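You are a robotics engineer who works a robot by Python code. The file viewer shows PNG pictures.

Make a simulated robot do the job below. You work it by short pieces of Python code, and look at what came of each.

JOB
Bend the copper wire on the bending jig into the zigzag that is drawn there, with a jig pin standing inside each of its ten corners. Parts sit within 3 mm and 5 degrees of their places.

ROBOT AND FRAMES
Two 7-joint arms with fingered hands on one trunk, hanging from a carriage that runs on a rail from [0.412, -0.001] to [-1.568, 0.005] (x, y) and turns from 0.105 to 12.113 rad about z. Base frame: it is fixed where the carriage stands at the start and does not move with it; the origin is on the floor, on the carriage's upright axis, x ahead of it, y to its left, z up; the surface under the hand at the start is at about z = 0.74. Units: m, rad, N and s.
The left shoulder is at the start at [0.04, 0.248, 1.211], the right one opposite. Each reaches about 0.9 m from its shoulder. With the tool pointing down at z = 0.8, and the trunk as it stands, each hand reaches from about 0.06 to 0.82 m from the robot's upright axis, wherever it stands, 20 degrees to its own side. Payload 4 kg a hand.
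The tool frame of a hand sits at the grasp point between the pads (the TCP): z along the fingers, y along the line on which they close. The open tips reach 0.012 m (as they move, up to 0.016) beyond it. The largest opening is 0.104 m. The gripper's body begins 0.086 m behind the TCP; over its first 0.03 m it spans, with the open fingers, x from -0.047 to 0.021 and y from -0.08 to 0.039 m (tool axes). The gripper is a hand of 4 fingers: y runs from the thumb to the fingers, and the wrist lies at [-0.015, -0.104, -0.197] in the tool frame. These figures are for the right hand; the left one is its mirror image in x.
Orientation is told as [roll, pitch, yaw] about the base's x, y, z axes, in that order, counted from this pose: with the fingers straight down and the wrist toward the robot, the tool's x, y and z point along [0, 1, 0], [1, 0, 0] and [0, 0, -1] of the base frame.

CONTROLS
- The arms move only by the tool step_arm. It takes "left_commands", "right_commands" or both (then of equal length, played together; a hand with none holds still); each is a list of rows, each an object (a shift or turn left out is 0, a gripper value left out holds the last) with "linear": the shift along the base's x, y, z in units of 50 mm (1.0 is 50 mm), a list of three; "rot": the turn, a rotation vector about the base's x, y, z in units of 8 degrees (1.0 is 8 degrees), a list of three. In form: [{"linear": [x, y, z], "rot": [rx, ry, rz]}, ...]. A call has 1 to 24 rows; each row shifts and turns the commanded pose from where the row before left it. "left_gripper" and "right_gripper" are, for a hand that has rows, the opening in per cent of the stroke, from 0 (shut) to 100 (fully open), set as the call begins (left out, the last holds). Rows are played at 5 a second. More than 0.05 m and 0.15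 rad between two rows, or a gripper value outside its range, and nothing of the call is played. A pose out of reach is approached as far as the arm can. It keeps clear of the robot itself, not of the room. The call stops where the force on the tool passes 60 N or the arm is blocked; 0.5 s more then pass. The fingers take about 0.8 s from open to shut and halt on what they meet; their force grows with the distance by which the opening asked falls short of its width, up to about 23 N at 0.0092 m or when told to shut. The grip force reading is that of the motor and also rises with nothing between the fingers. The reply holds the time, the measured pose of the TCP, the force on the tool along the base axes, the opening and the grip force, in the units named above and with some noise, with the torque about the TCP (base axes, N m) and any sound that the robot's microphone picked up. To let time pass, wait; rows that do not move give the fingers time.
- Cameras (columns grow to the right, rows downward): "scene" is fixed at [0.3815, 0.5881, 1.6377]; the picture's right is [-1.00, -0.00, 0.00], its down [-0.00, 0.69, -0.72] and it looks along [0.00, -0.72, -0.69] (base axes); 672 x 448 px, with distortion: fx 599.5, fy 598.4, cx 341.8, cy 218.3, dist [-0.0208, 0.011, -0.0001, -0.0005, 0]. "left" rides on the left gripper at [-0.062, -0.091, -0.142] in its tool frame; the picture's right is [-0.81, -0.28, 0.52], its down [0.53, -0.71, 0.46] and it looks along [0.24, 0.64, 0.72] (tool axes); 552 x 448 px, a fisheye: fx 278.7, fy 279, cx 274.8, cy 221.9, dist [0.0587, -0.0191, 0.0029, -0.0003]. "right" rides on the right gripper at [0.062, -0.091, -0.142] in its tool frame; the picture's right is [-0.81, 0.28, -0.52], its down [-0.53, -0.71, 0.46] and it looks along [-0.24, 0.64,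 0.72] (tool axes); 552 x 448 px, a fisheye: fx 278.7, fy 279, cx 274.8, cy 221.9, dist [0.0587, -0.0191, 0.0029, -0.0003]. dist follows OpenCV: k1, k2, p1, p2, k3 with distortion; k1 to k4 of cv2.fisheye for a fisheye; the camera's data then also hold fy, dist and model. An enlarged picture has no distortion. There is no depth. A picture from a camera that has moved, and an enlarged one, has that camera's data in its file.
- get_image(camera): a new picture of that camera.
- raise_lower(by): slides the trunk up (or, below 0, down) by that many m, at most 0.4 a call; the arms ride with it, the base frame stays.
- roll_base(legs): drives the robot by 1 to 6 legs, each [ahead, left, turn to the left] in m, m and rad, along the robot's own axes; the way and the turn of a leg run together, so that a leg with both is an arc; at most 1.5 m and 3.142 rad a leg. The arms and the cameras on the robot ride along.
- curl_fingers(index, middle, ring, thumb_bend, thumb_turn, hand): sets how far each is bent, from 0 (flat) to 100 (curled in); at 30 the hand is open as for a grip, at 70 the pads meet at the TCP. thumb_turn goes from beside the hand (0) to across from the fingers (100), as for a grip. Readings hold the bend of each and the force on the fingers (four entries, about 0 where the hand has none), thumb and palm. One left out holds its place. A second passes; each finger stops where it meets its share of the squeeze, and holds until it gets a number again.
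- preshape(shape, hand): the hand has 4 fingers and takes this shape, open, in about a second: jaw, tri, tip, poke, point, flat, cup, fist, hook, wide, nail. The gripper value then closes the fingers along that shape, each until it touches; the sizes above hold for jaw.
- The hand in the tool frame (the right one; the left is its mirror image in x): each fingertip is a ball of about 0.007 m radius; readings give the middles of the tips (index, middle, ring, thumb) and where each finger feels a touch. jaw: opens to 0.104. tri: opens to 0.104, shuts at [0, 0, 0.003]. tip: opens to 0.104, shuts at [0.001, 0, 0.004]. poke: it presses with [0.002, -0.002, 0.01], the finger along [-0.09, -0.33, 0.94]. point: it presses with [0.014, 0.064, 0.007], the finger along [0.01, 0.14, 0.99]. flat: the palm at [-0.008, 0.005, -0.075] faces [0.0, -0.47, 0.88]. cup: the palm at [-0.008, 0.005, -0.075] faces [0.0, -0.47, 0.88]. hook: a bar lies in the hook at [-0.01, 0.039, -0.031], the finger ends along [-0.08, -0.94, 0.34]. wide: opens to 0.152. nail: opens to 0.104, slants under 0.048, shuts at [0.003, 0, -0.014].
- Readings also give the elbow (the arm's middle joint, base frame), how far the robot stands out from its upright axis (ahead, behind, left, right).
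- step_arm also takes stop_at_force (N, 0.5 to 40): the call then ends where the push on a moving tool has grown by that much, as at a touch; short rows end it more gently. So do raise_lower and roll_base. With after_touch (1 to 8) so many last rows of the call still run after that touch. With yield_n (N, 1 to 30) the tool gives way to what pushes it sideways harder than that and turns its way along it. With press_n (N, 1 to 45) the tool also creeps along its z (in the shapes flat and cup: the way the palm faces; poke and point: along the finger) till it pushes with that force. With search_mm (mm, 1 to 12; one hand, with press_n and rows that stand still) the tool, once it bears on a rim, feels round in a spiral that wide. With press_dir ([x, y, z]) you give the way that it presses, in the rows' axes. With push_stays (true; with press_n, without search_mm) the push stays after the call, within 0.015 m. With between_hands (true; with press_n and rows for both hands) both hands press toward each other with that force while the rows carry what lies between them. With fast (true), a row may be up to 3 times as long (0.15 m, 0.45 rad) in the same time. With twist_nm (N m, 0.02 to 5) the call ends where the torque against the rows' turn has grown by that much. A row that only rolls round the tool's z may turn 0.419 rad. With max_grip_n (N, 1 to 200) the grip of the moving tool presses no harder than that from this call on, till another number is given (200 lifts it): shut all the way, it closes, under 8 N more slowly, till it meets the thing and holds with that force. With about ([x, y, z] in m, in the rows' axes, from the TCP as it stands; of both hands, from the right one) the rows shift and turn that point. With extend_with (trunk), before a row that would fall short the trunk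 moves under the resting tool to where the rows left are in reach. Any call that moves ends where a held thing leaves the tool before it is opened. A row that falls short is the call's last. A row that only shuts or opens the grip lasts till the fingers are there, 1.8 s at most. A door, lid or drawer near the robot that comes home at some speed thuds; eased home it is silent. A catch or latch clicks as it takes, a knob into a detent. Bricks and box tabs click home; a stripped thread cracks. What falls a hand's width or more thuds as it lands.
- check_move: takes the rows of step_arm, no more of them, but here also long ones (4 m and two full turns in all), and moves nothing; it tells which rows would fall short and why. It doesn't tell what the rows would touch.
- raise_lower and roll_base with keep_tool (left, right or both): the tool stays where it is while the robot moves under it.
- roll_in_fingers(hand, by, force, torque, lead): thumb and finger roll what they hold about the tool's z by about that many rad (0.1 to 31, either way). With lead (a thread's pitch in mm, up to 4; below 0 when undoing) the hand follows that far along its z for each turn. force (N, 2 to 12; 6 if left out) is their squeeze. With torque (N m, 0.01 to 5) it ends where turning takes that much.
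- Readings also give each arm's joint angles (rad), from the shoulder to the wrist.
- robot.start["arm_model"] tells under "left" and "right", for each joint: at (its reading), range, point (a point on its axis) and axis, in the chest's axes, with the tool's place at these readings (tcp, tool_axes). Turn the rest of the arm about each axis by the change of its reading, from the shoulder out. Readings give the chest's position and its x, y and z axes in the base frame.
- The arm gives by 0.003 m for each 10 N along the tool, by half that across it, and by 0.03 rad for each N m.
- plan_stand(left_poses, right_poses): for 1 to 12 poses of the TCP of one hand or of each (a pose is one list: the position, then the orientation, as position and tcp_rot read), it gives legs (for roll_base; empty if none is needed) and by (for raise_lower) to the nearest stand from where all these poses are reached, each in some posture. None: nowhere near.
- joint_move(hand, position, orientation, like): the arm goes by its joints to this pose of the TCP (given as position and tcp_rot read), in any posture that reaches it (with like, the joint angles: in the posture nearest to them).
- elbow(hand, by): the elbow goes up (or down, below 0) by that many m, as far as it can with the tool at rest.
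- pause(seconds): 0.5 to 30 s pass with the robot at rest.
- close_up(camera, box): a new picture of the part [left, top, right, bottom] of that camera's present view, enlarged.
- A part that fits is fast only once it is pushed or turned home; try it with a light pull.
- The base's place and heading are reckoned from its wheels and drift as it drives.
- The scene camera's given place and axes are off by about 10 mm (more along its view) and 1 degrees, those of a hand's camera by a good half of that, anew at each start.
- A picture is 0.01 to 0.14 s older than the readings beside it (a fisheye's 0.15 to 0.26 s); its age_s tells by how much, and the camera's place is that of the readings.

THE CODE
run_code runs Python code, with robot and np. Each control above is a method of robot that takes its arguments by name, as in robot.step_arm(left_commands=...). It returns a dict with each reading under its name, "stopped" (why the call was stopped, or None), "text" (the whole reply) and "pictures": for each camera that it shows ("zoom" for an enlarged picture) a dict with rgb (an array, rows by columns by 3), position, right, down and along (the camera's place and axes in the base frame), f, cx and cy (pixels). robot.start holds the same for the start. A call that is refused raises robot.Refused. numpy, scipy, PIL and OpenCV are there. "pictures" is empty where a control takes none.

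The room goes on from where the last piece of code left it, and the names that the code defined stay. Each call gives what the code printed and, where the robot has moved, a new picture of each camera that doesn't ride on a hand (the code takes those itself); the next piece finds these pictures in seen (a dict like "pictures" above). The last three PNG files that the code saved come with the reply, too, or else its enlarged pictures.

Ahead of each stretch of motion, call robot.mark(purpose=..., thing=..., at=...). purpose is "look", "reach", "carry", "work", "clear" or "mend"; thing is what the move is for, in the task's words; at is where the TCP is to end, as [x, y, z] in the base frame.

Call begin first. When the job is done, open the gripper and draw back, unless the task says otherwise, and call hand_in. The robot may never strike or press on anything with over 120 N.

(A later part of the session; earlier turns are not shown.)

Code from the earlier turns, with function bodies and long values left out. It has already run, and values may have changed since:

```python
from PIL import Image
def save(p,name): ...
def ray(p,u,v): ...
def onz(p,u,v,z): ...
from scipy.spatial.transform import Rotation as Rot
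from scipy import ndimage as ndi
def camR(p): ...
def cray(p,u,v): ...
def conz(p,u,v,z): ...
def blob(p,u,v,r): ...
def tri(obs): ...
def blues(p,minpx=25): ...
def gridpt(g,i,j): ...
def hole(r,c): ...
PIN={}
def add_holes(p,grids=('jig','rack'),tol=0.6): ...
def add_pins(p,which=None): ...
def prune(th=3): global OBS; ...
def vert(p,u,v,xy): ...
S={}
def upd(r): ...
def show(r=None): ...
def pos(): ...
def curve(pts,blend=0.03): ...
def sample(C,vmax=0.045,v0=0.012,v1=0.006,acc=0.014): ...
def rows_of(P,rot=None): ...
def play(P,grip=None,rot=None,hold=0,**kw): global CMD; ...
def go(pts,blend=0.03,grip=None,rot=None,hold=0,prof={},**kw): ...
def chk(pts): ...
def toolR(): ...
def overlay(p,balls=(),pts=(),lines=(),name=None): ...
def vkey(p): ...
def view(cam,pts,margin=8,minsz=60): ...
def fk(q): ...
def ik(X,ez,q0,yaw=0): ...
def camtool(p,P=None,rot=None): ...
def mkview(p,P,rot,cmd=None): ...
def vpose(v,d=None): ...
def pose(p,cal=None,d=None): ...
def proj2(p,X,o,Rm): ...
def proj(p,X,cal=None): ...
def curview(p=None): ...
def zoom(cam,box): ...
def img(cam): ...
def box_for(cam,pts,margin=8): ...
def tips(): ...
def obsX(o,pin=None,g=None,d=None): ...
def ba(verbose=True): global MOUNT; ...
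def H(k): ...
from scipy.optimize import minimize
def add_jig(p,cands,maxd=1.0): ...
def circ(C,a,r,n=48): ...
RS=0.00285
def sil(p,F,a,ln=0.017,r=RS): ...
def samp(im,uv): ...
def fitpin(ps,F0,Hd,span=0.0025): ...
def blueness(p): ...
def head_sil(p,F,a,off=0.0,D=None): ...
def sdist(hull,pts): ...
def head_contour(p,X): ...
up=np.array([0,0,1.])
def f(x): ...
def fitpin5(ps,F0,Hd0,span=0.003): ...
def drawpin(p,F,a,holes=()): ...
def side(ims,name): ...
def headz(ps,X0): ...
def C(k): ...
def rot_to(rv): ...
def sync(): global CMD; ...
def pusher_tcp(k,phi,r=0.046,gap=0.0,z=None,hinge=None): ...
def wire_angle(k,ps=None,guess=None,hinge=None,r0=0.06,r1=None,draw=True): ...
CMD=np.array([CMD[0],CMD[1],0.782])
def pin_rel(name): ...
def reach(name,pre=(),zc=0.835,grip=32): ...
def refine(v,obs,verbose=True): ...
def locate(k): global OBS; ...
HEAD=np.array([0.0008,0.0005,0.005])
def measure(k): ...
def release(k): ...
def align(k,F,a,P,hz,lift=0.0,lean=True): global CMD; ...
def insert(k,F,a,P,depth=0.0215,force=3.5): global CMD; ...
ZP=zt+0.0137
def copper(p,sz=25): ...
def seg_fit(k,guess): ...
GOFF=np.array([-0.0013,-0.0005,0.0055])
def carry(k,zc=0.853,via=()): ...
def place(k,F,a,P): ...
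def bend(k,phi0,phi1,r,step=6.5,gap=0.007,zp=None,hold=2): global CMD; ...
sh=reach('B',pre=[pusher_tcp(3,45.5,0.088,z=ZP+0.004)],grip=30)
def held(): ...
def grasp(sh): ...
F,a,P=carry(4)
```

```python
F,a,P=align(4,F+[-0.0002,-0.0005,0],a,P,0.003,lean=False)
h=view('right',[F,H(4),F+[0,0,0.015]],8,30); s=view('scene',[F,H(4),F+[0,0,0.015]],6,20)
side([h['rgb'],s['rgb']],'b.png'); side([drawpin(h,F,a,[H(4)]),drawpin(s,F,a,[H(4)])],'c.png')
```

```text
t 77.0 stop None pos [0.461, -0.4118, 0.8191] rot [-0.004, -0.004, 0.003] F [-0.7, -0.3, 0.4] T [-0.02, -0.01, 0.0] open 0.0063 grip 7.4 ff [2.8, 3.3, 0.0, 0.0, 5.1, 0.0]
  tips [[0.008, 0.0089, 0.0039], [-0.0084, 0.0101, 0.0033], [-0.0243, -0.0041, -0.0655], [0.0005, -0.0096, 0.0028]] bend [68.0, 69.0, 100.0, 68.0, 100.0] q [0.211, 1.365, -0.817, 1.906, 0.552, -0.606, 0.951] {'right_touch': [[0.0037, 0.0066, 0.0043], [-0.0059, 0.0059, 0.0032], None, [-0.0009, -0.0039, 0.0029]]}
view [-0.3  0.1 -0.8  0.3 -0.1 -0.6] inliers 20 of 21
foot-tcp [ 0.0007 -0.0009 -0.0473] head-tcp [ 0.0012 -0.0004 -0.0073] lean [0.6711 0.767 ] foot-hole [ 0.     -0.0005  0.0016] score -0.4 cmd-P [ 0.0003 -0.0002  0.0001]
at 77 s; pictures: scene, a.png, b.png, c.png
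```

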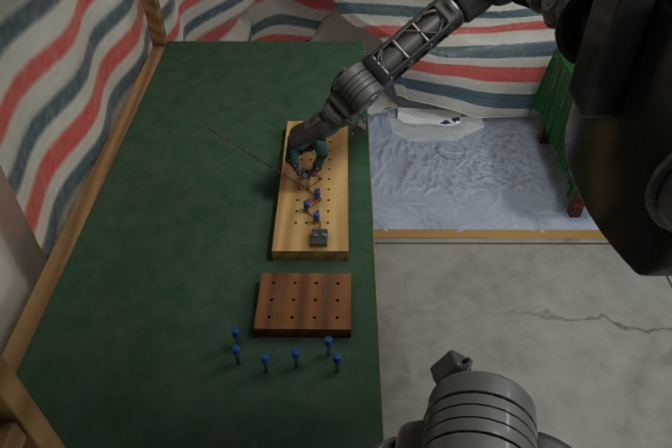

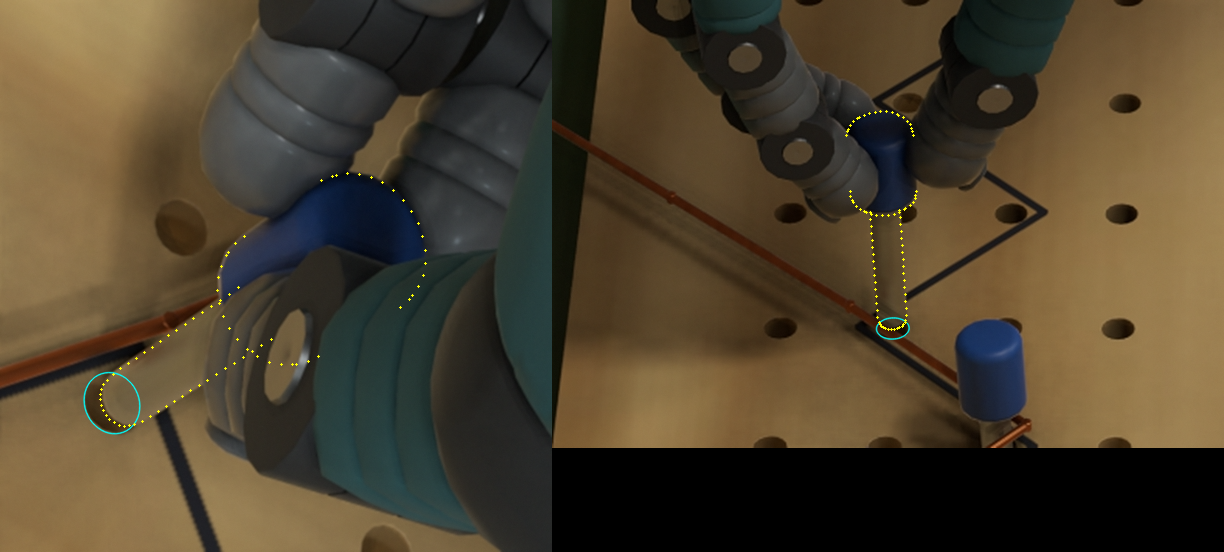

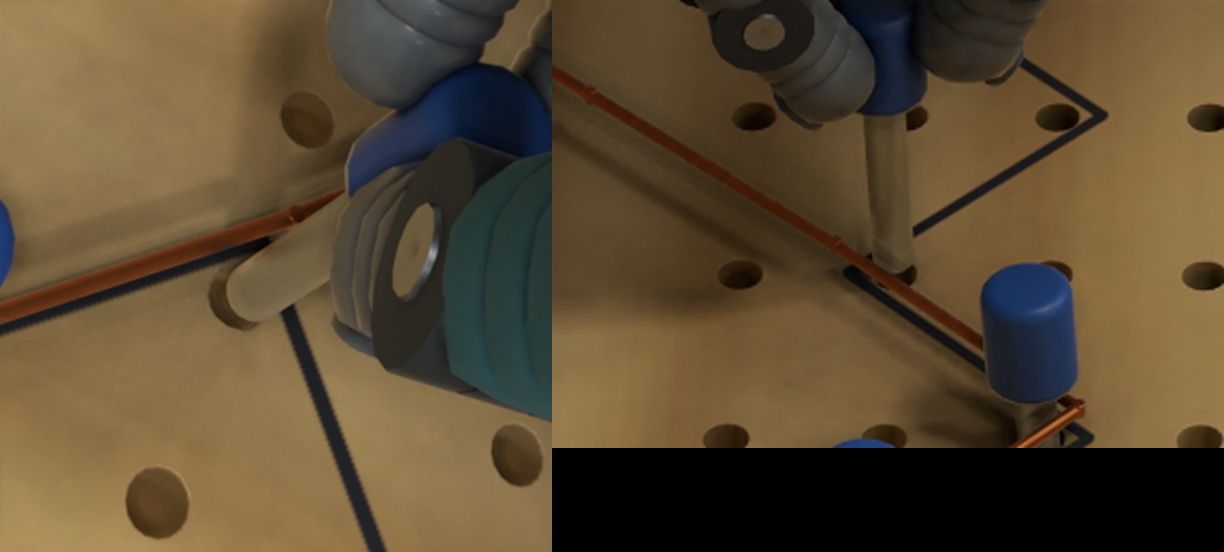

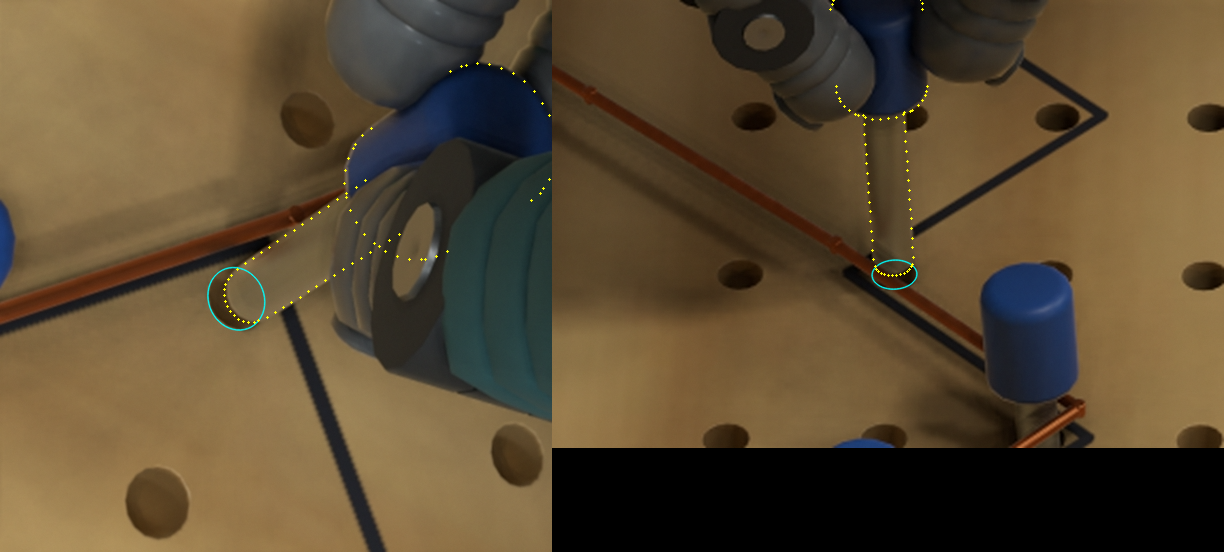

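```python
d=insert(4,F,a,P)
assert d>0.018
X=release(4); assert X[2]<0.0195
side([np.array(Image.open('a.png'))],'c.png')
ang,gap=bend(4,48,-48.3,0.08)
```

```text
t 79.3 stop None pos [0.4608, -0.4114, 0.7966] rot [-0.005, -0.004, 0.003] F [0.0, 0.3, 0.4] T [0.03, -0.03, -0.02] open 0.0073 grip 4.8 ff [2.7, 3.2, 0.0, 0.0, 4.8, 0.0]
  tips [[0.0081, 0.008, 0.0034], [-0.0084, 0.0101, 0.0033], [-0.0243, -0.0041, -0.0655], [-0.0001, -0.0103, 0.0027]] bend [70.0, 68.0, 100.0, 67.0, 100.0] q [0.239, 1.323, -0.876, 1.854, 0.499, -0.579, 0.974] {'right_touch': [[0.0047, 0.006, 0.0039], [-0.0067, 0.006, 0.0026], None, [-0.001, -0.0055, 0.0035]]}
depth 0.0209
view [-0.7 -0.3 -0.8 -0.3 -0.1 -0.3] inliers 13 of 17
cmd-P [-0.0001 -0.0004 -0.0006] read-P [0.0001 0.0006 0.0008]
head centre - hole [ 0.0002 -0.0002  0.0181]
every row is in reach 20
t 85.2 stop None pos [0.3842, -0.4755, 0.7848] rot [0.006, 0.026, -0.004] F [1.9, -0.9, 2.4] T [0.02, -0.11, -0.04] open 0.0518 grip 0.1 ff [3.5, 0.0, 0.0, 0.0, 0.1, 0.0]
  tips [[0.0083, 0.0318, 0.0042], [-0.009, 0.0326, 0.0036], [-0.0247, -0.0076, -0.0554], [0.0003, -0.0343, 0.0031]] bend [50.0, 50.0, 95.0, 50.0, 100.0] q [0.063, 1.562, -0.922, 1.887, 0.283, -0.333, 1.304] {'right_touch': [[0.0114, 0.0295, 0.0078], None, None, None]}
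[ 0.3845 -0.4762  0.7832] [2.13, -0.31, 2.96]
wire (np.float64(-47.09), np.float64(0.24), np.float64(0.242))
segment 4 angle -44.8 off -0.9 mm, wire centre to next hole centre 5.1 mm score 0.22
at 85 s; pictures: scene, c.png, b.png, a.png
```

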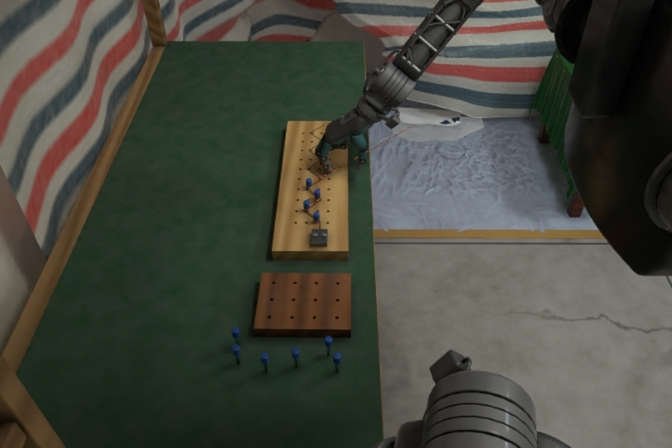

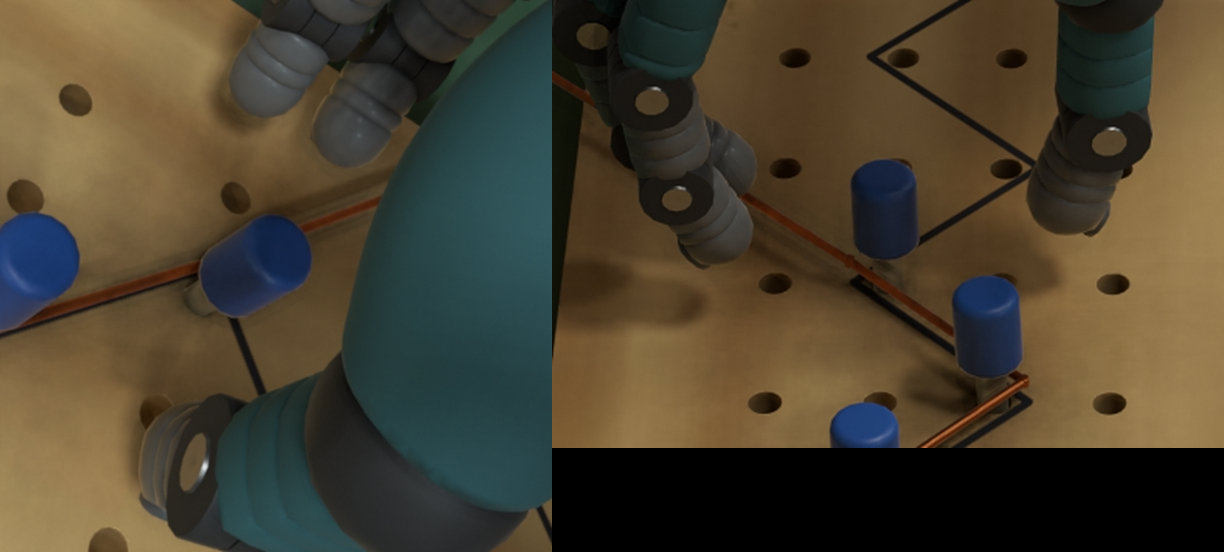

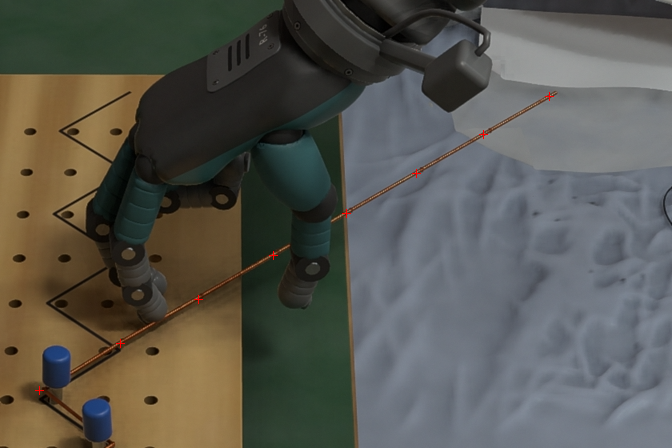

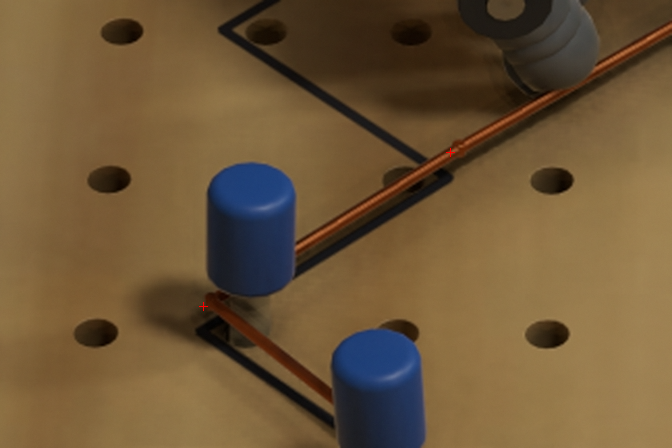

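```python
def reach(name,pre=(),zc=0.835,grip=28):
    tg=PIN[name]+GOFF
    robot.mark(purpose='reach',thing='jig pin',at=list(tg))
    st=pre[-1] if len(pre) else CMD
    pts=list(pre)+[np.r_[st[:2],zc],np.r_[tg[:2],zc+0.012],tg]
    c=chk(pts); print(c); assert 'every row' in c
    P_=sample(curve([CMD]+pts,[0.005]*len(pre)+[0.028,0.026]),v0=0.008,v1=0.004,vmax=0.049)
    if len(P_)>21:
        n=len(P_)-10; play(P_[:n],grip=grip,rot=rot_to([0,0,0])); play(P_[n:],hold=3)
    else: play(P_,grip=grip,rot=rot_to([0,0,0]),hold=3)
    show()
    X,q=pin_rel(name); P=vpose(curview())[0]
    print('pin moved by',X-PIN[name],'fit',round(q,2),'needed shift',X+GOFF-P,'cmd-P',CMD-P); return X+GOFF-P
for nm,st_ in (('E',CMD),('F',np.array([0.53,-0.65,0.783]))):
    tg=PIN[nm]+GOFF
    print(len(sample(curve([st_,st_+[0.003,-0.003,0.004],np.r_[st_[:2],0.835],np.r_[tg[:2],0.847],tg],[0.005,0.028,0.026]),v0=0.008,v1=0.004,vmax=0.049)))
```

```text
16
20
at 85 s; pictures: none, as the robot has not moved
```

```python
sh=reach('E',pre=[pusher_tcp(4,-45.5,0.08,z=ZP+0.004)])
```

```text
every row is in reach
t 89.1 stop None pos [0.4082, -0.0038, 0.7854] rot [0.001, 0.006, -0.001] F [-0.1, 0.7, 0.3] T [0.0, 0.03, 0.01] open 0.0291 grip 0.0 ff [0.0, 0.1, 0.1, 0.0, 0.0, 0.1]
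  tips [[0.0094, 0.0221, 0.0043], [-0.0096, 0.021, 0.0037], [-0.0255, -0.0068, -0.0557], [-0.0007, -0.0219, 0.0034]] bend [59.0, 59.0, 95.0, 59.0, 100.0] q [0.368, 0.382, -1.18, 1.862, -0.113, -1.408, 1.227] {'right_touch': [[0.0114, 0.0295, 0.0078], None, None, None]}
pin moved by [ 0.0014 -0.0002  0.    ] fit 0.19 needed shift [ 0.0019 -0.0003  0.0012] cmd-P [ 0.0005 -0.0001  0.0012]
at 89 s; pictures: scene, a.png
```

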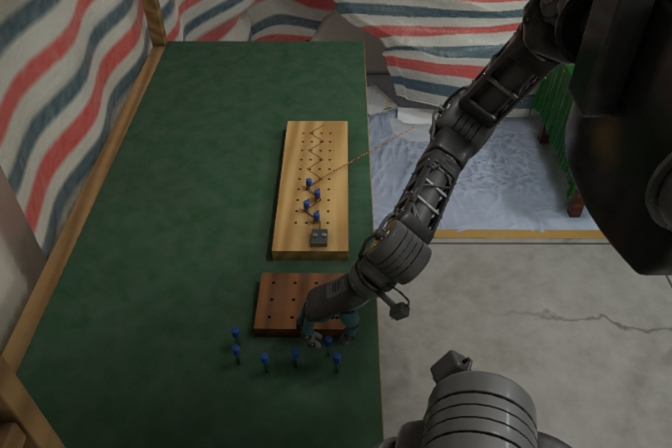

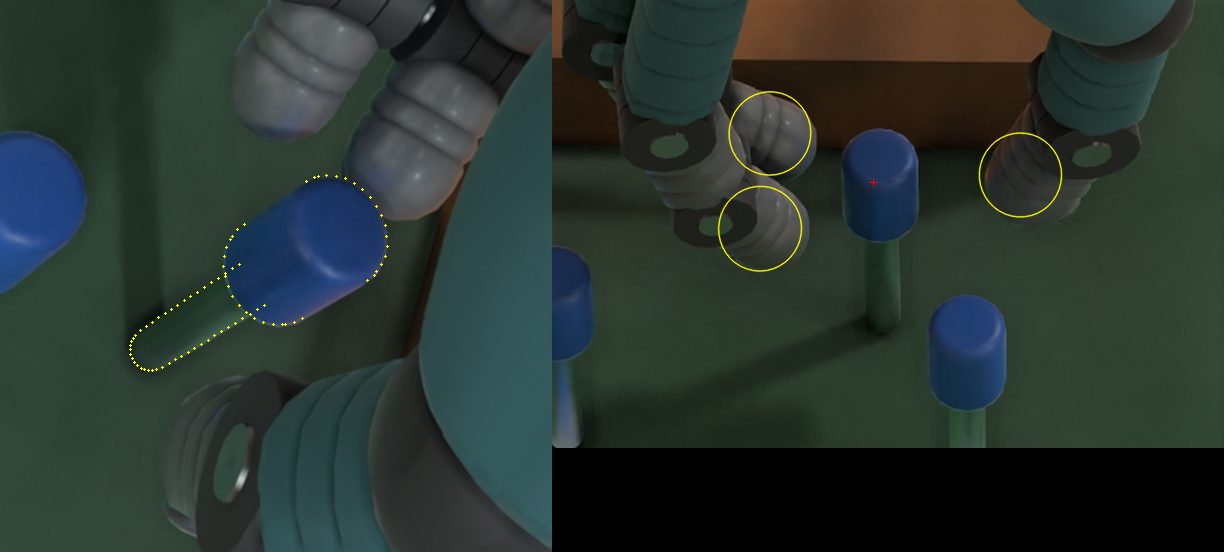

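```python
def carry(k,zc=0.853,via=()):
    hv=H(k)+[-0.0005,0.0,0.045+0.012]
    robot.mark(purpose='carry',thing='jig pin',at=list(H(k)+[0,0,0.023]))
    pts=[np.r_[CMD[:2],zc+0.008]]+[np.r_[v_,zc] for v_ in via]+[np.r_[hv[:2],zc+0.004],hv]; c=chk(pts); print(c); assert 'every row' in c
    go(pts,blend=[0.022]+[0.05]*len(via)+[0.024],hold=3,prof=dict(v0=0.01,v1=0.004,vmax=0.049,acc=0.016)); show()
    return measure(k)
grasp(sh)
F,a,P=carry(5)
```

```text
grip 0.0046 [4.0, 2.8, 0.0, 0.0, 5.1, 0.1] [[0.0065, 0.0084, 0.0046], [-0.0046, 0.0037, 0.0035], None, [0.0024, -0.0033, 0.0041]]
every row is in reach
t 94.4 stop None pos [0.4377, -0.4488, 0.8279] rot [-0.005, 0.003, -0.001] F [0.3, -0.2, -0.1] T [0.02, -0.03, 0.01] open 0.0062 grip 7.1 ff [5.0, 3.1, 0.0, 0.0, 5.4, 0.0]
  tips [[0.0096, 0.0117, 0.004], [-0.009, 0.0064, 0.0029], [-0.0251, -0.0045, -0.0655], [0.0002, -0.0088, 0.0024]] bend [66.0, 71.0, 100.0, 68.0, 100.0] q [0.12, 1.499, -0.789, 1.92, 0.581, -0.487, 0.988] {'right_touch': [[0.006, 0.0078, 0.0029], [-0.0047, 0.0035, 0.0028], None, [0.0009, -0.0028, 0.0033]]}
view [-0.2 -0.5 -0.6 -0.3  0.1  0.1] inliers 16 of 18
foot-tcp [ 0.0006  0.0008 -0.0439] head-tcp [ 0.0021  0.0034 -0.004 ] lean [2.1564 3.7084] foot-hole [-0.0009 -0.0007  0.014 ] score -0.39 cmd-P [ 0.001   0.0015 -0.0009]
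at 94 s; pictures: scene, a.png
```

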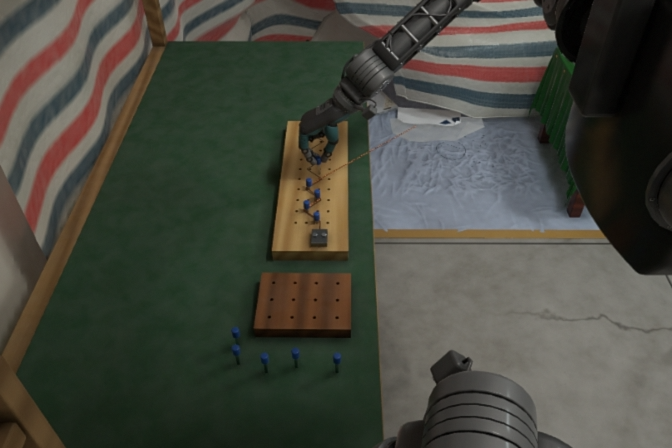

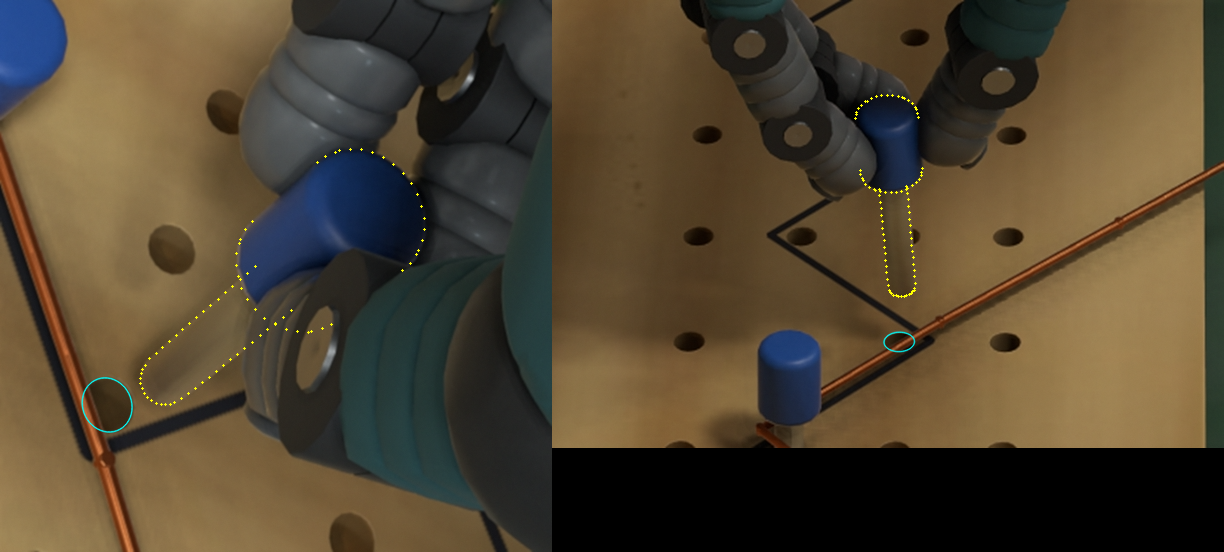

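```python
ok,rest=place(5,F,a,P); print(ok)
```

```text
t 95.7 stop None pos [0.4383, -0.4483, 0.8164] rot [0.061, -0.032, 0.001] F [0.5, -0.7, 0.6] T [0.02, 0.0, 0.0] open 0.0055 grip 6.5 ff [4.6, 2.8, 0.0, 0.1, 5.1, 0.0]
  tips [[0.0096, 0.0117, 0.004], [-0.009, 0.0064, 0.0029], [-0.0251, -0.0045, -0.0655], [0.0002, -0.0088, 0.0024]] bend [66.0, 70.0, 100.0, 68.0, 100.0] q [0.089, 1.492, -0.798, 1.873, 0.532, -0.365, 1.058] {'right_touch': [[0.0058, 0.0083, 0.0031], [-0.0038, 0.0047, 0.0038], None, [0.0007, -0.0027, 0.0033]]}
view [ 0.  -0.8 -0.7  0.1  0.3  0.1] inliers 13 of 14
foot-tcp [ 0.0018  0.0026 -0.044 ] head-tcp [ 0.0024  0.0035 -0.004 ] lean [0.7837 1.2983] foot-hole [0.0006 0.0007 0.002 ] score -0.26 cmd-P [ 0.0001 -0.0002 -0.0002]
t 97.1 stop stopped in row 5 (right hand): the force on the tool changed by as much as was asked; the commanded pose now lies on the row's line, as far along as the tool got pos [0.4352, -0.4503, 0.8127] rot [0.061, -0.032, 0.001] F [0.2, -1.2, 0.2] T [0.01, -0.03, 0.01] open 0.0053 grip 7.1 ff [5.0, 2.9, 0.1, 0.0, 4.5, 0.0]
  tips [[0.0096, 0.0117, 0.004], [-0.009, 0.0064, 0.0029], [-0.0251, -0.0045, -0.0655], [-0.0009, -0.009, 0.002]] bend [66.0, 70.0, 100.0, 68.0, 100.0] q [0.084, 1.489, -0.798, 1.868, 0.524, -0.361, 1.063] {'right_touch': [[0.006, 0.0079, 0.0028], [-0.0043, 0.004, 0.0037], None, [0.0012, -0.0026, 0.0031]]}
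depth 0.0017
False
at 97 s; pictures: scene, a.png, c.png
```

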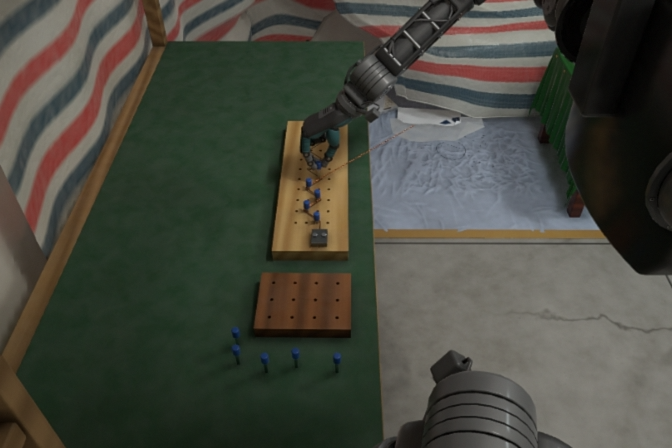

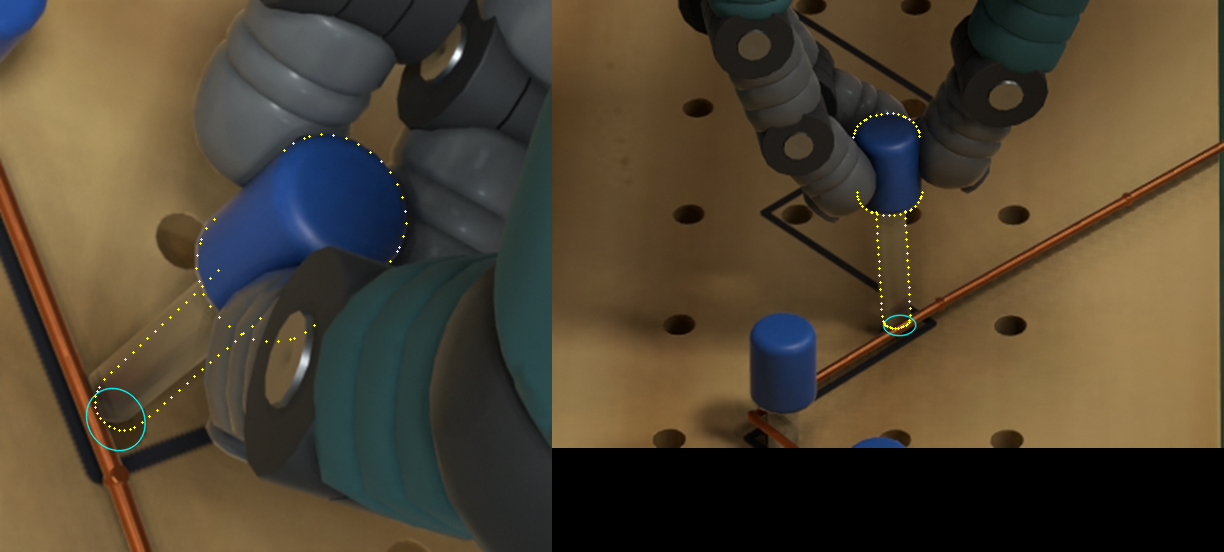

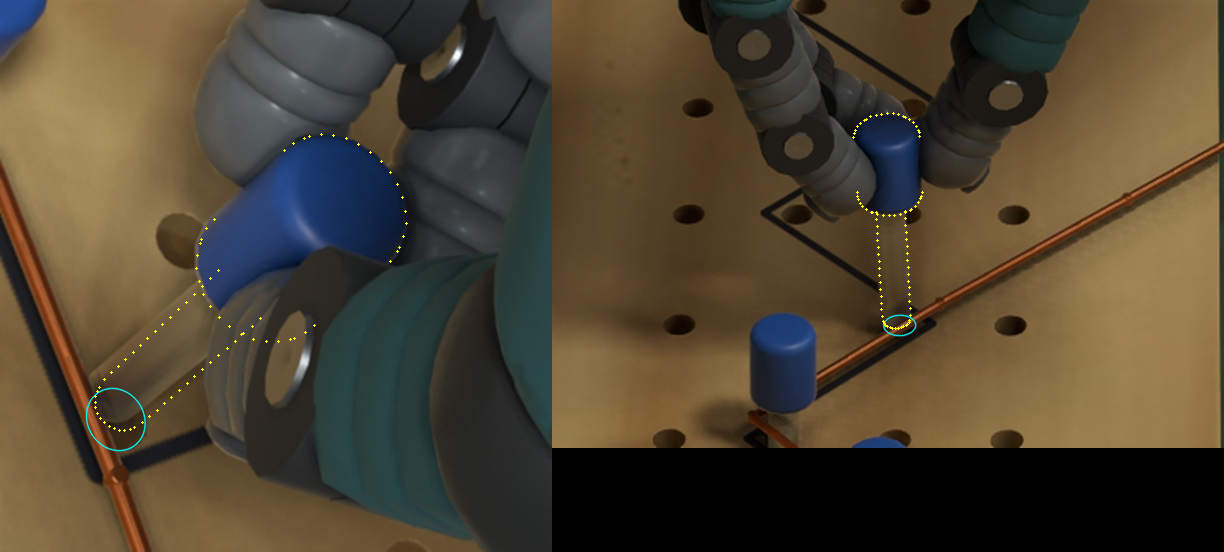

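```python
F,a,P=measure(5)
def closeup(k,F,a):
    h=view('right',[F,H(k),F+[0,0,0.02]],8,30); s=view('scene',[F,H(k),F+[0,0,0.015]],6,20)
    side([h['rgb'],s['rgb']],'b.png'); side([drawpin(h,F,a,[H(k)]),drawpin(s,F,a,[H(k)])],'c.png'); return h,s
h,s=closeup(5,F,a)
```

```text
view [ 0.6  1.3  0.7  0.6 -0.  -1.2] inliers 12 of 13
foot-tcp [ 0.0024  0.0005 -0.0432] head-tcp [ 0.0027  0.0034 -0.0033] lean [0.4712 4.1269] foot-hole [-0.0001 -0.0013  0.0007] score -0.23 cmd-P [-0.0019 -0.0023 -0.0018]
at 97 s; pictures: a.png, b.png, c.png
```

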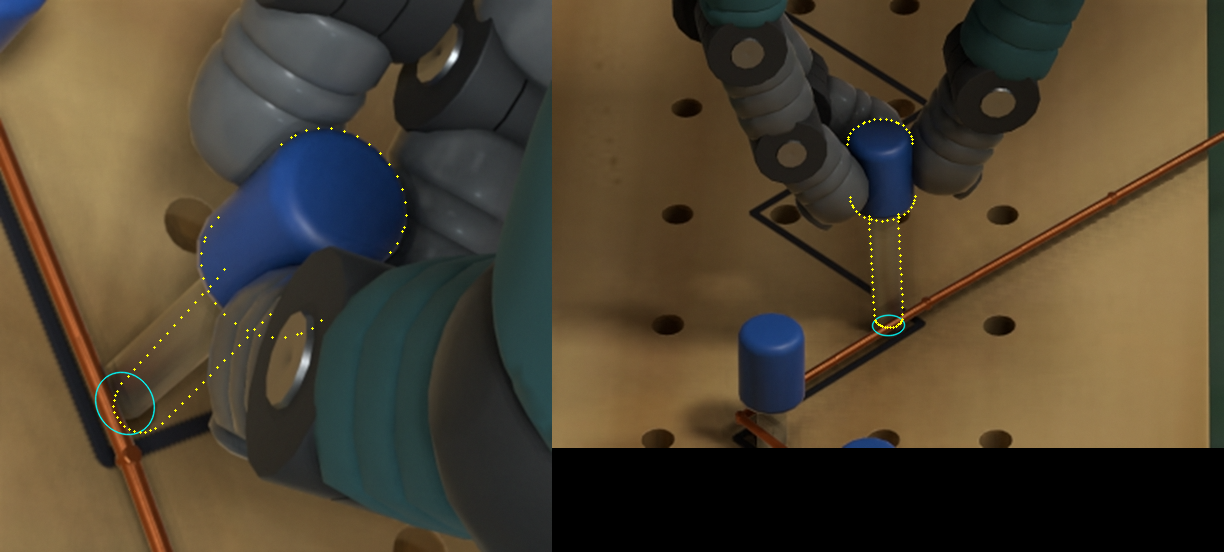

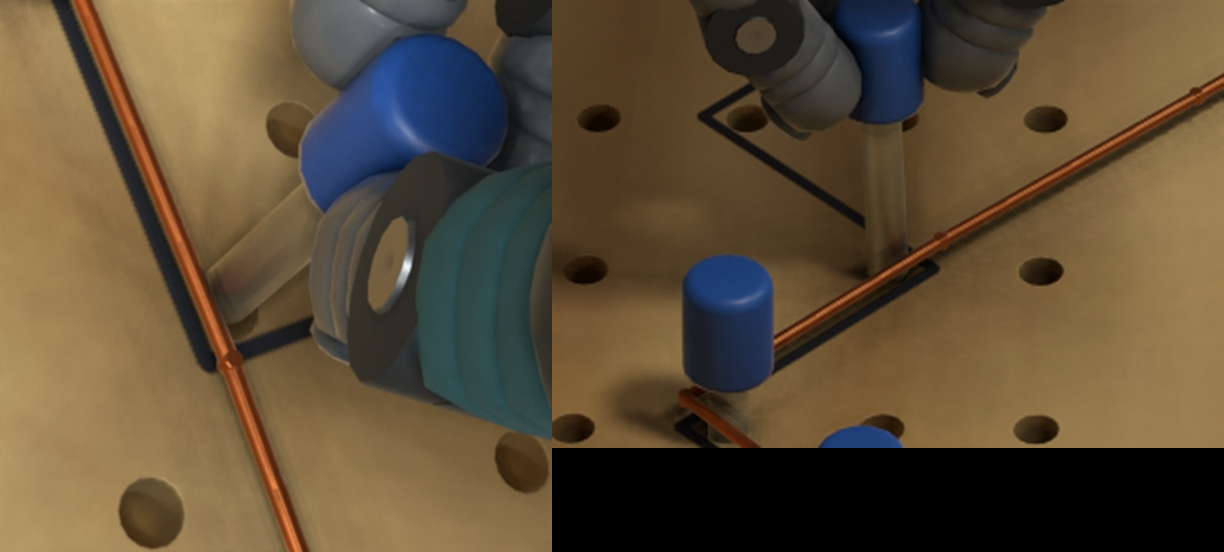

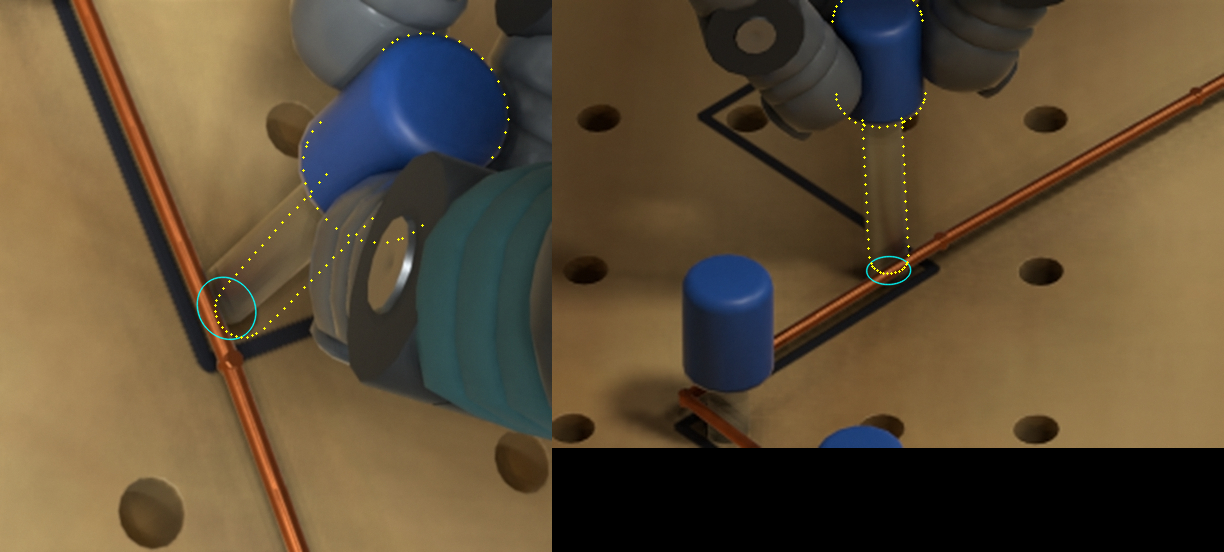

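```python
def edges(p,F,a,s0,s1,r):
    o,Rm=pose(p); d=F-o; d/=np.linalg.norm(d); n=np.cross(d,a);n/=np.linalg.norm(n)
    s=np.linspace(s0,s1,24)[:,None]
    return [[F+a*s+sg*n*(r+e) for e in (-0.0003,0.0003)] for sg in (1,-1)]
def fitpin5(ps,F0,Hd0,span=0.003):
    ims=[np.log(ndi.gaussian_filter(np.asarray(p['rgb'],float),(0.9,0.9,0))+8) for p in ps]
    cons=[head_contour(p,Hd0)[::3] for p in ps]
    mmpx=[1000*((Hd0-pose(p)[0])@pose(p)[1][:,2])/p['f'] for p in ps]
    def un(x):
        Hd=Hd0+x[:3]/1000; a=np.r_[Hd[:2]-F0[:2]-x[3:]/1000,0]/0.04; a[2]=np.sqrt(1-a@a); return Hd-0.04*a,a
    def hs(F,a):
        tot=0
        for p,c,k in zip(ps,cons,mmpx):
            d=(sdist(head_sil(p,F,a),c)+0.5)*k
            tot+=np.mean(np.where(d>0,np.minimum((d/0.35)**2,1+d/0.35),(d/0.35)**2/(1+(d/0.35)**2)))
        return tot
    def es(F,a):
        tot=0
        for p,im in zip(ps,ims):
            for A,B in edges(p,F,a,0.003,0.019 if p['cam']=='right' else 0.026,RS):
                dd=samp(im,proj(p,A))-samp(im,proj(p,B)); m=np.linalg.norm(dd,axis=1)
                tot-=np.mean(np.tanh(m/0.07))*0.25+np.percentile(np.tanh(m/0.07),30)*0.25
        return tot
    def nm(f,x0,st): return minimize(f,x0,method='Nelder-Mead',options=dict(initial_simplex=np.vstack([x0,x0+np.eye(len(x0))*st]),xatol=0.03,fatol=1e-3))
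    x=nm(lambda y:hs(*un(np.r_[y,0,0])),np.zeros(3),1.0).x
    g=np.arange(-span*1000,span*1000+.01,0.4); c=sorted((es(*un(np.r_[x,u,v])),u,v) for u in g for v in g)
    seeds=[]
    for _,u,v in c:
        if all(np.hypot(u-s_[0],v-s_[1])>0.9 for s_ in seeds): seeds.append((u,v))
        if len(seeds)==4: break
    res=sorted([nm(lambda y:hs(*un(y))+es(*un(y)),np.r_[x,u,v],0.35) for u,v in seeds],key=lambda r:r.fun)
    print('  candidates',[(np.round(r.x[3:],1).tolist(),round(r.fun,2)) for r in res])
    F,a=un(res[0].x); return F,a,res[0].fun
def measure(k,prior=None):
    locate(k); T=tips(); P,Rt=vpose(curview())
    if prior is None: foot=P+Rt@[0.0005,0.0005,0.045]; Hd=P+Rt@HEAD; span=0.005
    else: foot=P+Rt@prior[0]; Hd=P+Rt@prior[1]; span=0.0016
    h=view('right',[foot,H(k),T[0],T[1],T[3]],15); s=view('scene',[foot,H(k),T[0],T[1],T[3]],10,40)
    F,a,scv=fitpin5([h,s],foot,Hd,span)
    global INHAND; INHAND=(Rt.T@(F-P),Rt.T@(F+0.04*a-P))
    print('foot-tcp',F-P,'head-tcp',F+a*0.04-P,'lean',np.degrees(a[:2]),'foot-hole',F-H(k),'score',round(scv,2),'cmd-P',CMD-P)
    side([drawpin(h,F,a,[H(k)]),drawpin(s,F,a,[H(k)])],'a.png'); return F,a,P
F,a,P=measure(5)
```

```text
view [ 0.7  1.3  0.7  0.6 -0.  -1.2] inliers 13 of 13
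  candidates [([0.3, -0.0], np.float64(-0.93)), ([0.5, -0.8], np.float64(-0.86)), ([0.2, 1.3], np.float64(-0.82)), ([0.3, 1.3], np.float64(-0.82))]
foot-tcp [ 0.0023  0.0031 -0.0432] head-tcp [ 0.0027  0.0036 -0.0032] lean [0.5114 0.7527] foot-hole [-0.0001  0.0013  0.0007] score -0.93 cmd-P [-0.0019 -0.0023 -0.0018]
at 97 s; pictures: a.png
```

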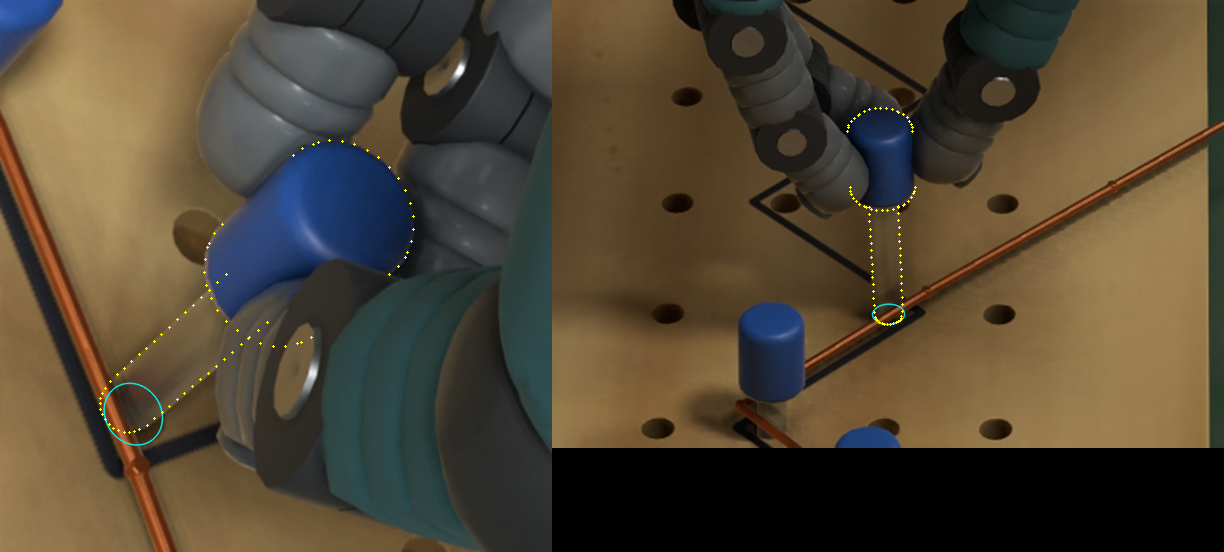

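```python
def align(k,F,a,P,hz,lift=0.0,lean=True):
    global CMD
    rv=np.cross(a,up)*(1 if lean else 0); Rr=Rot.from_rotvec(rv).as_matrix()
    tg=H(k)+[0,0,hz]-Rr@(F-P)+(CMD-P)
    if lift: Pts=[CMD+[0,0,lift],tg+[0,0,lift-(tg[2]-CMD[2])]]; w=(0,1)
    else: Pts=[np.r_[CMD[:2]+(tg-CMD)[:2]*0.65,CMD[2]+(tg-CMD)[2]*0.3],np.r_[tg[:2],CMD[2]+(tg-CMD)[2]*0.7],tg]; w=(0.65,0.35,0)
    rows=rows_of(np.array(Pts))
    for r_,wi in zip(rows,w): r_['rot']=[float(x) for x in rv*wi/np.radians(8)]
    r=upd(robot.step_arm(right_commands=rows+[{'linear':[0,0,0]}]*3)); CMD=Pts[-1]; show()
    return measure(k,INHAND)
robot.mark(purpose='mend',thing='jig pin',at=list(H(5)+[0,0,0.023]))
F,a,P=align(5,F,a,P,0.002,lift=0.002,lean=False)
h,s=closeup(5,F,a)
```

```text
t 98.2 stop None pos [0.4363, -0.4512, 0.816] rot [0.061, -0.032, 0.001] F [-0.3, -0.4, 0.1] T [0.04, -0.02, 0.0] open 0.0053 grip 7.0 ff [5.8, 2.9, 0.1, 0.0, 5.1, 0.0]
  tips [[0.0096, 0.0117, 0.004], [-0.0093, 0.0053, 0.0025], [-0.0251, -0.0045, -0.0655], [0.0, -0.0087, 0.0029]] bend [67.0, 71.0, 100.0, 68.0, 100.0] q [0.082, 1.497, -0.796, 1.873, 0.524, -0.358, 1.068] {'right_touch': [[0.0061, 0.0081, 0.0028], [-0.0039, 0.0045, 0.0037], None, [0.0013, -0.0036, 0.0028]]}
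view [-0.4 -0.6 -1.1 -0.4 -0.1 -0.9] inliers 12 of 14
  candidates [([0.0, 1.2], np.float64(-0.8)), ([0.1, 1.1], np.float64(-0.8)), ([-0.3, 0.3], np.float64(-0.76)), ([0.8, -0.0], np.float64(-0.74))]
foot-tcp [ 0.0023  0.0043 -0.0429] head-tcp [ 0.0018  0.0039 -0.0029] lean [-0.713 -0.634] foot-hole [-0.0006  0.0006  0.0027] score -0.8 cmd-P [-0.0013 -0.0017 -0.0015]
at 98 s; pictures: scene, a.png, b.png, c.png
```

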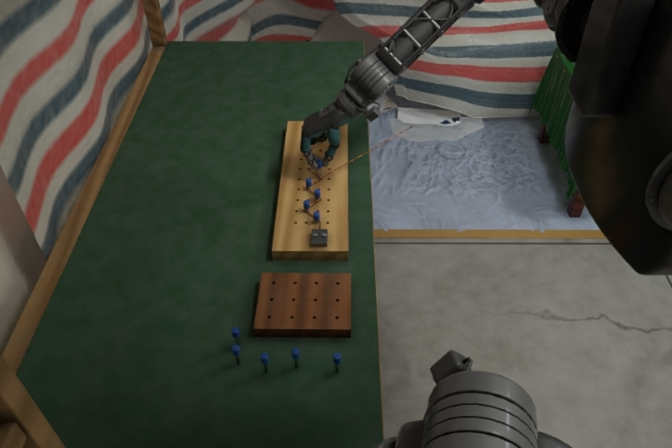

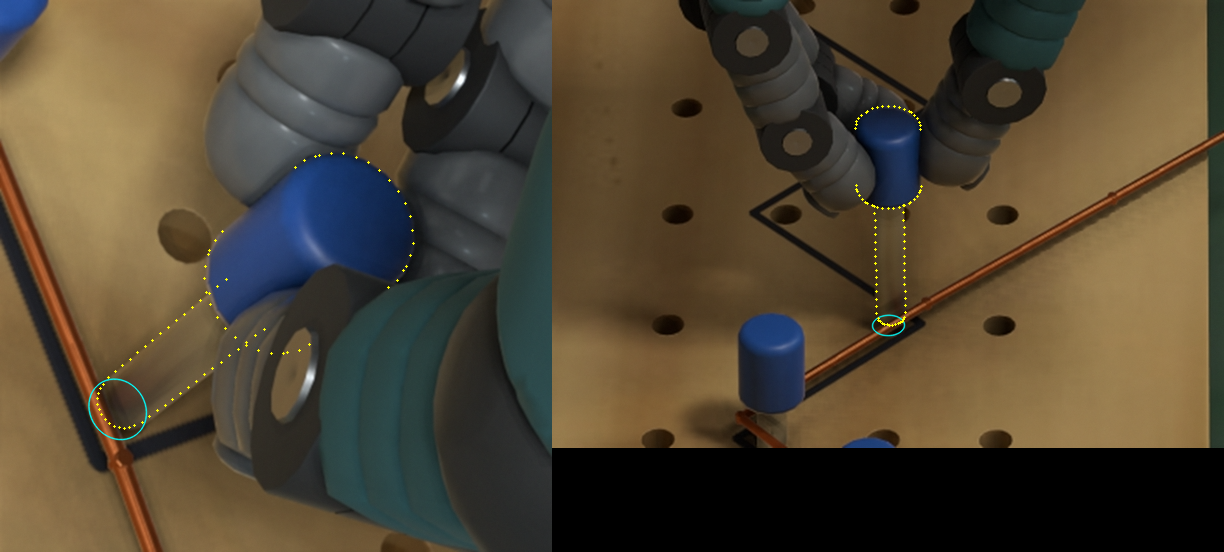

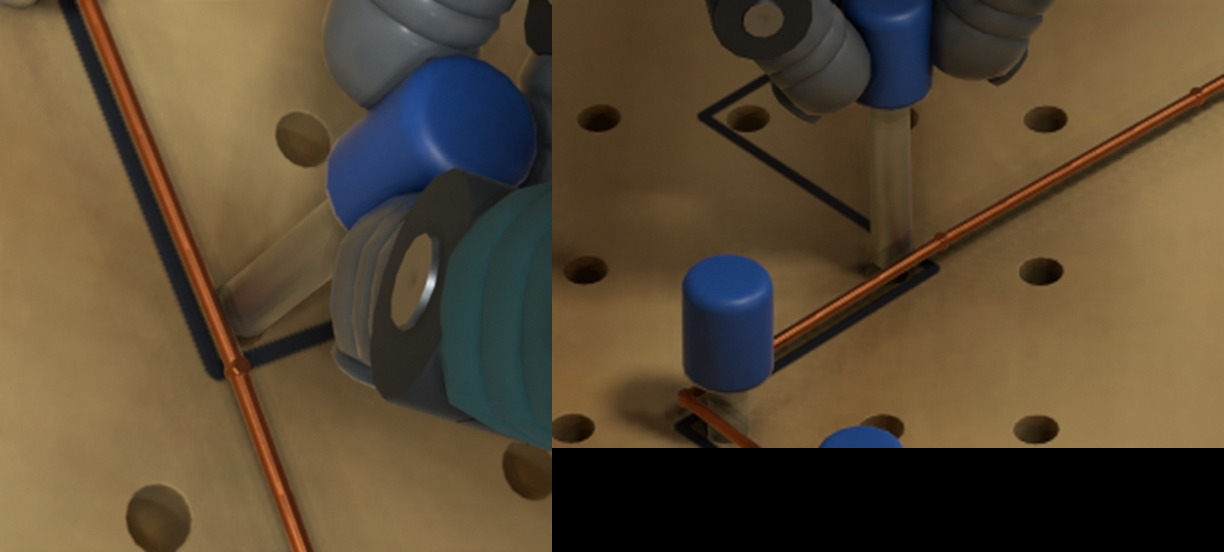

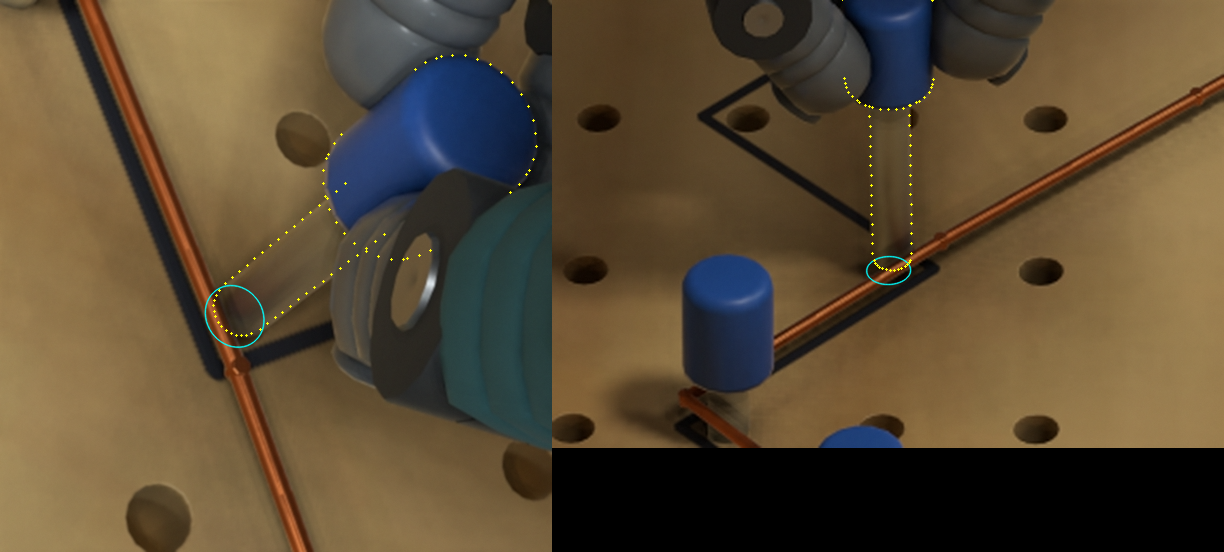

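```python
robot.mark(purpose='carry',thing='jig pin',at=list(H(5)+[0,0,0.023]))
d=insert(5,F,a,P)
assert d>0.018
X=release(5); assert X[2]<0.0195
side([np.array(Image.open('a.png'))],'c.png')
ang,gap=bend(5,-48,48,0.088)
```

```text
t 100.3 stop None pos [0.4374, -0.4513, 0.7928] rot [0.061, -0.032, 0.001] F [-0.8, 0.0, 0.2] T [-0.03, 0.03, -0.02] open 0.0038 grip 6.8 ff [5.5, 2.5, 0.0, 0.0, 6.0, 0.0]
  tips [[0.0096, 0.0117, 0.004], [-0.0089, 0.005, 0.0043], [-0.0251, -0.0045, -0.0655], [0.0, -0.0087, 0.0029]] bend [67.0, 70.0, 100.0, 69.0, 100.0] q [0.077, 1.428, -0.803, 1.813, 0.494, -0.351, 1.047] {'right_touch': [[0.0059, 0.0083, 0.0038], [-0.0046, 0.0028, 0.0032], None, [0.0021, -0.0041, 0.0028]]}
depth 0.0205
view [ 0.4 -0.8 -0.4  0.1 -0.  -0.1] inliers 6 of 8
cmd-P [-0.0027 -0.0025 -0.001 ] read-P [-0.0005  0.0026  0.0002]
head centre - hole [0.0008 0.0004 0.0181]
every row is in reach 21
t 106.4 stop None pos [0.5263, -0.5136, 0.7866] rot [-0.005, -0.032, 0.004] F [-1.5, -1.4, 2.4] T [-0.01, 0.1, 0.02] open 0.0518 grip 0.0 ff [0.0, 0.0, 0.1, 0.0, 5.0, 0.0]
  tips [[0.0084, 0.0331, 0.0042], [-0.0089, 0.0322, 0.0041], [-0.0251, -0.0076, -0.055], [0.0003, -0.0339, 0.0025]] bend [50.0, 50.0, 95.0, 50.0, 100.0] q [0.414, 1.225, -0.92, 1.429, 1.038, -0.408, 0.347] {'right_touch': [None, None, None, [0.0022, -0.0349, 0.0106]]}
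[ 0.5268 -0.5124  0.7832] [-0.78, -0.6, 2.4]
wire (np.float64(44.67), np.float64(-1.35), np.float64(0.276))
segment 5 angle 42.2 off 0.7 mm, wire centre to next hole centre 3.2 mm score 0.29
at 107 s; pictures: scene, c.png, b.png, a.png
```

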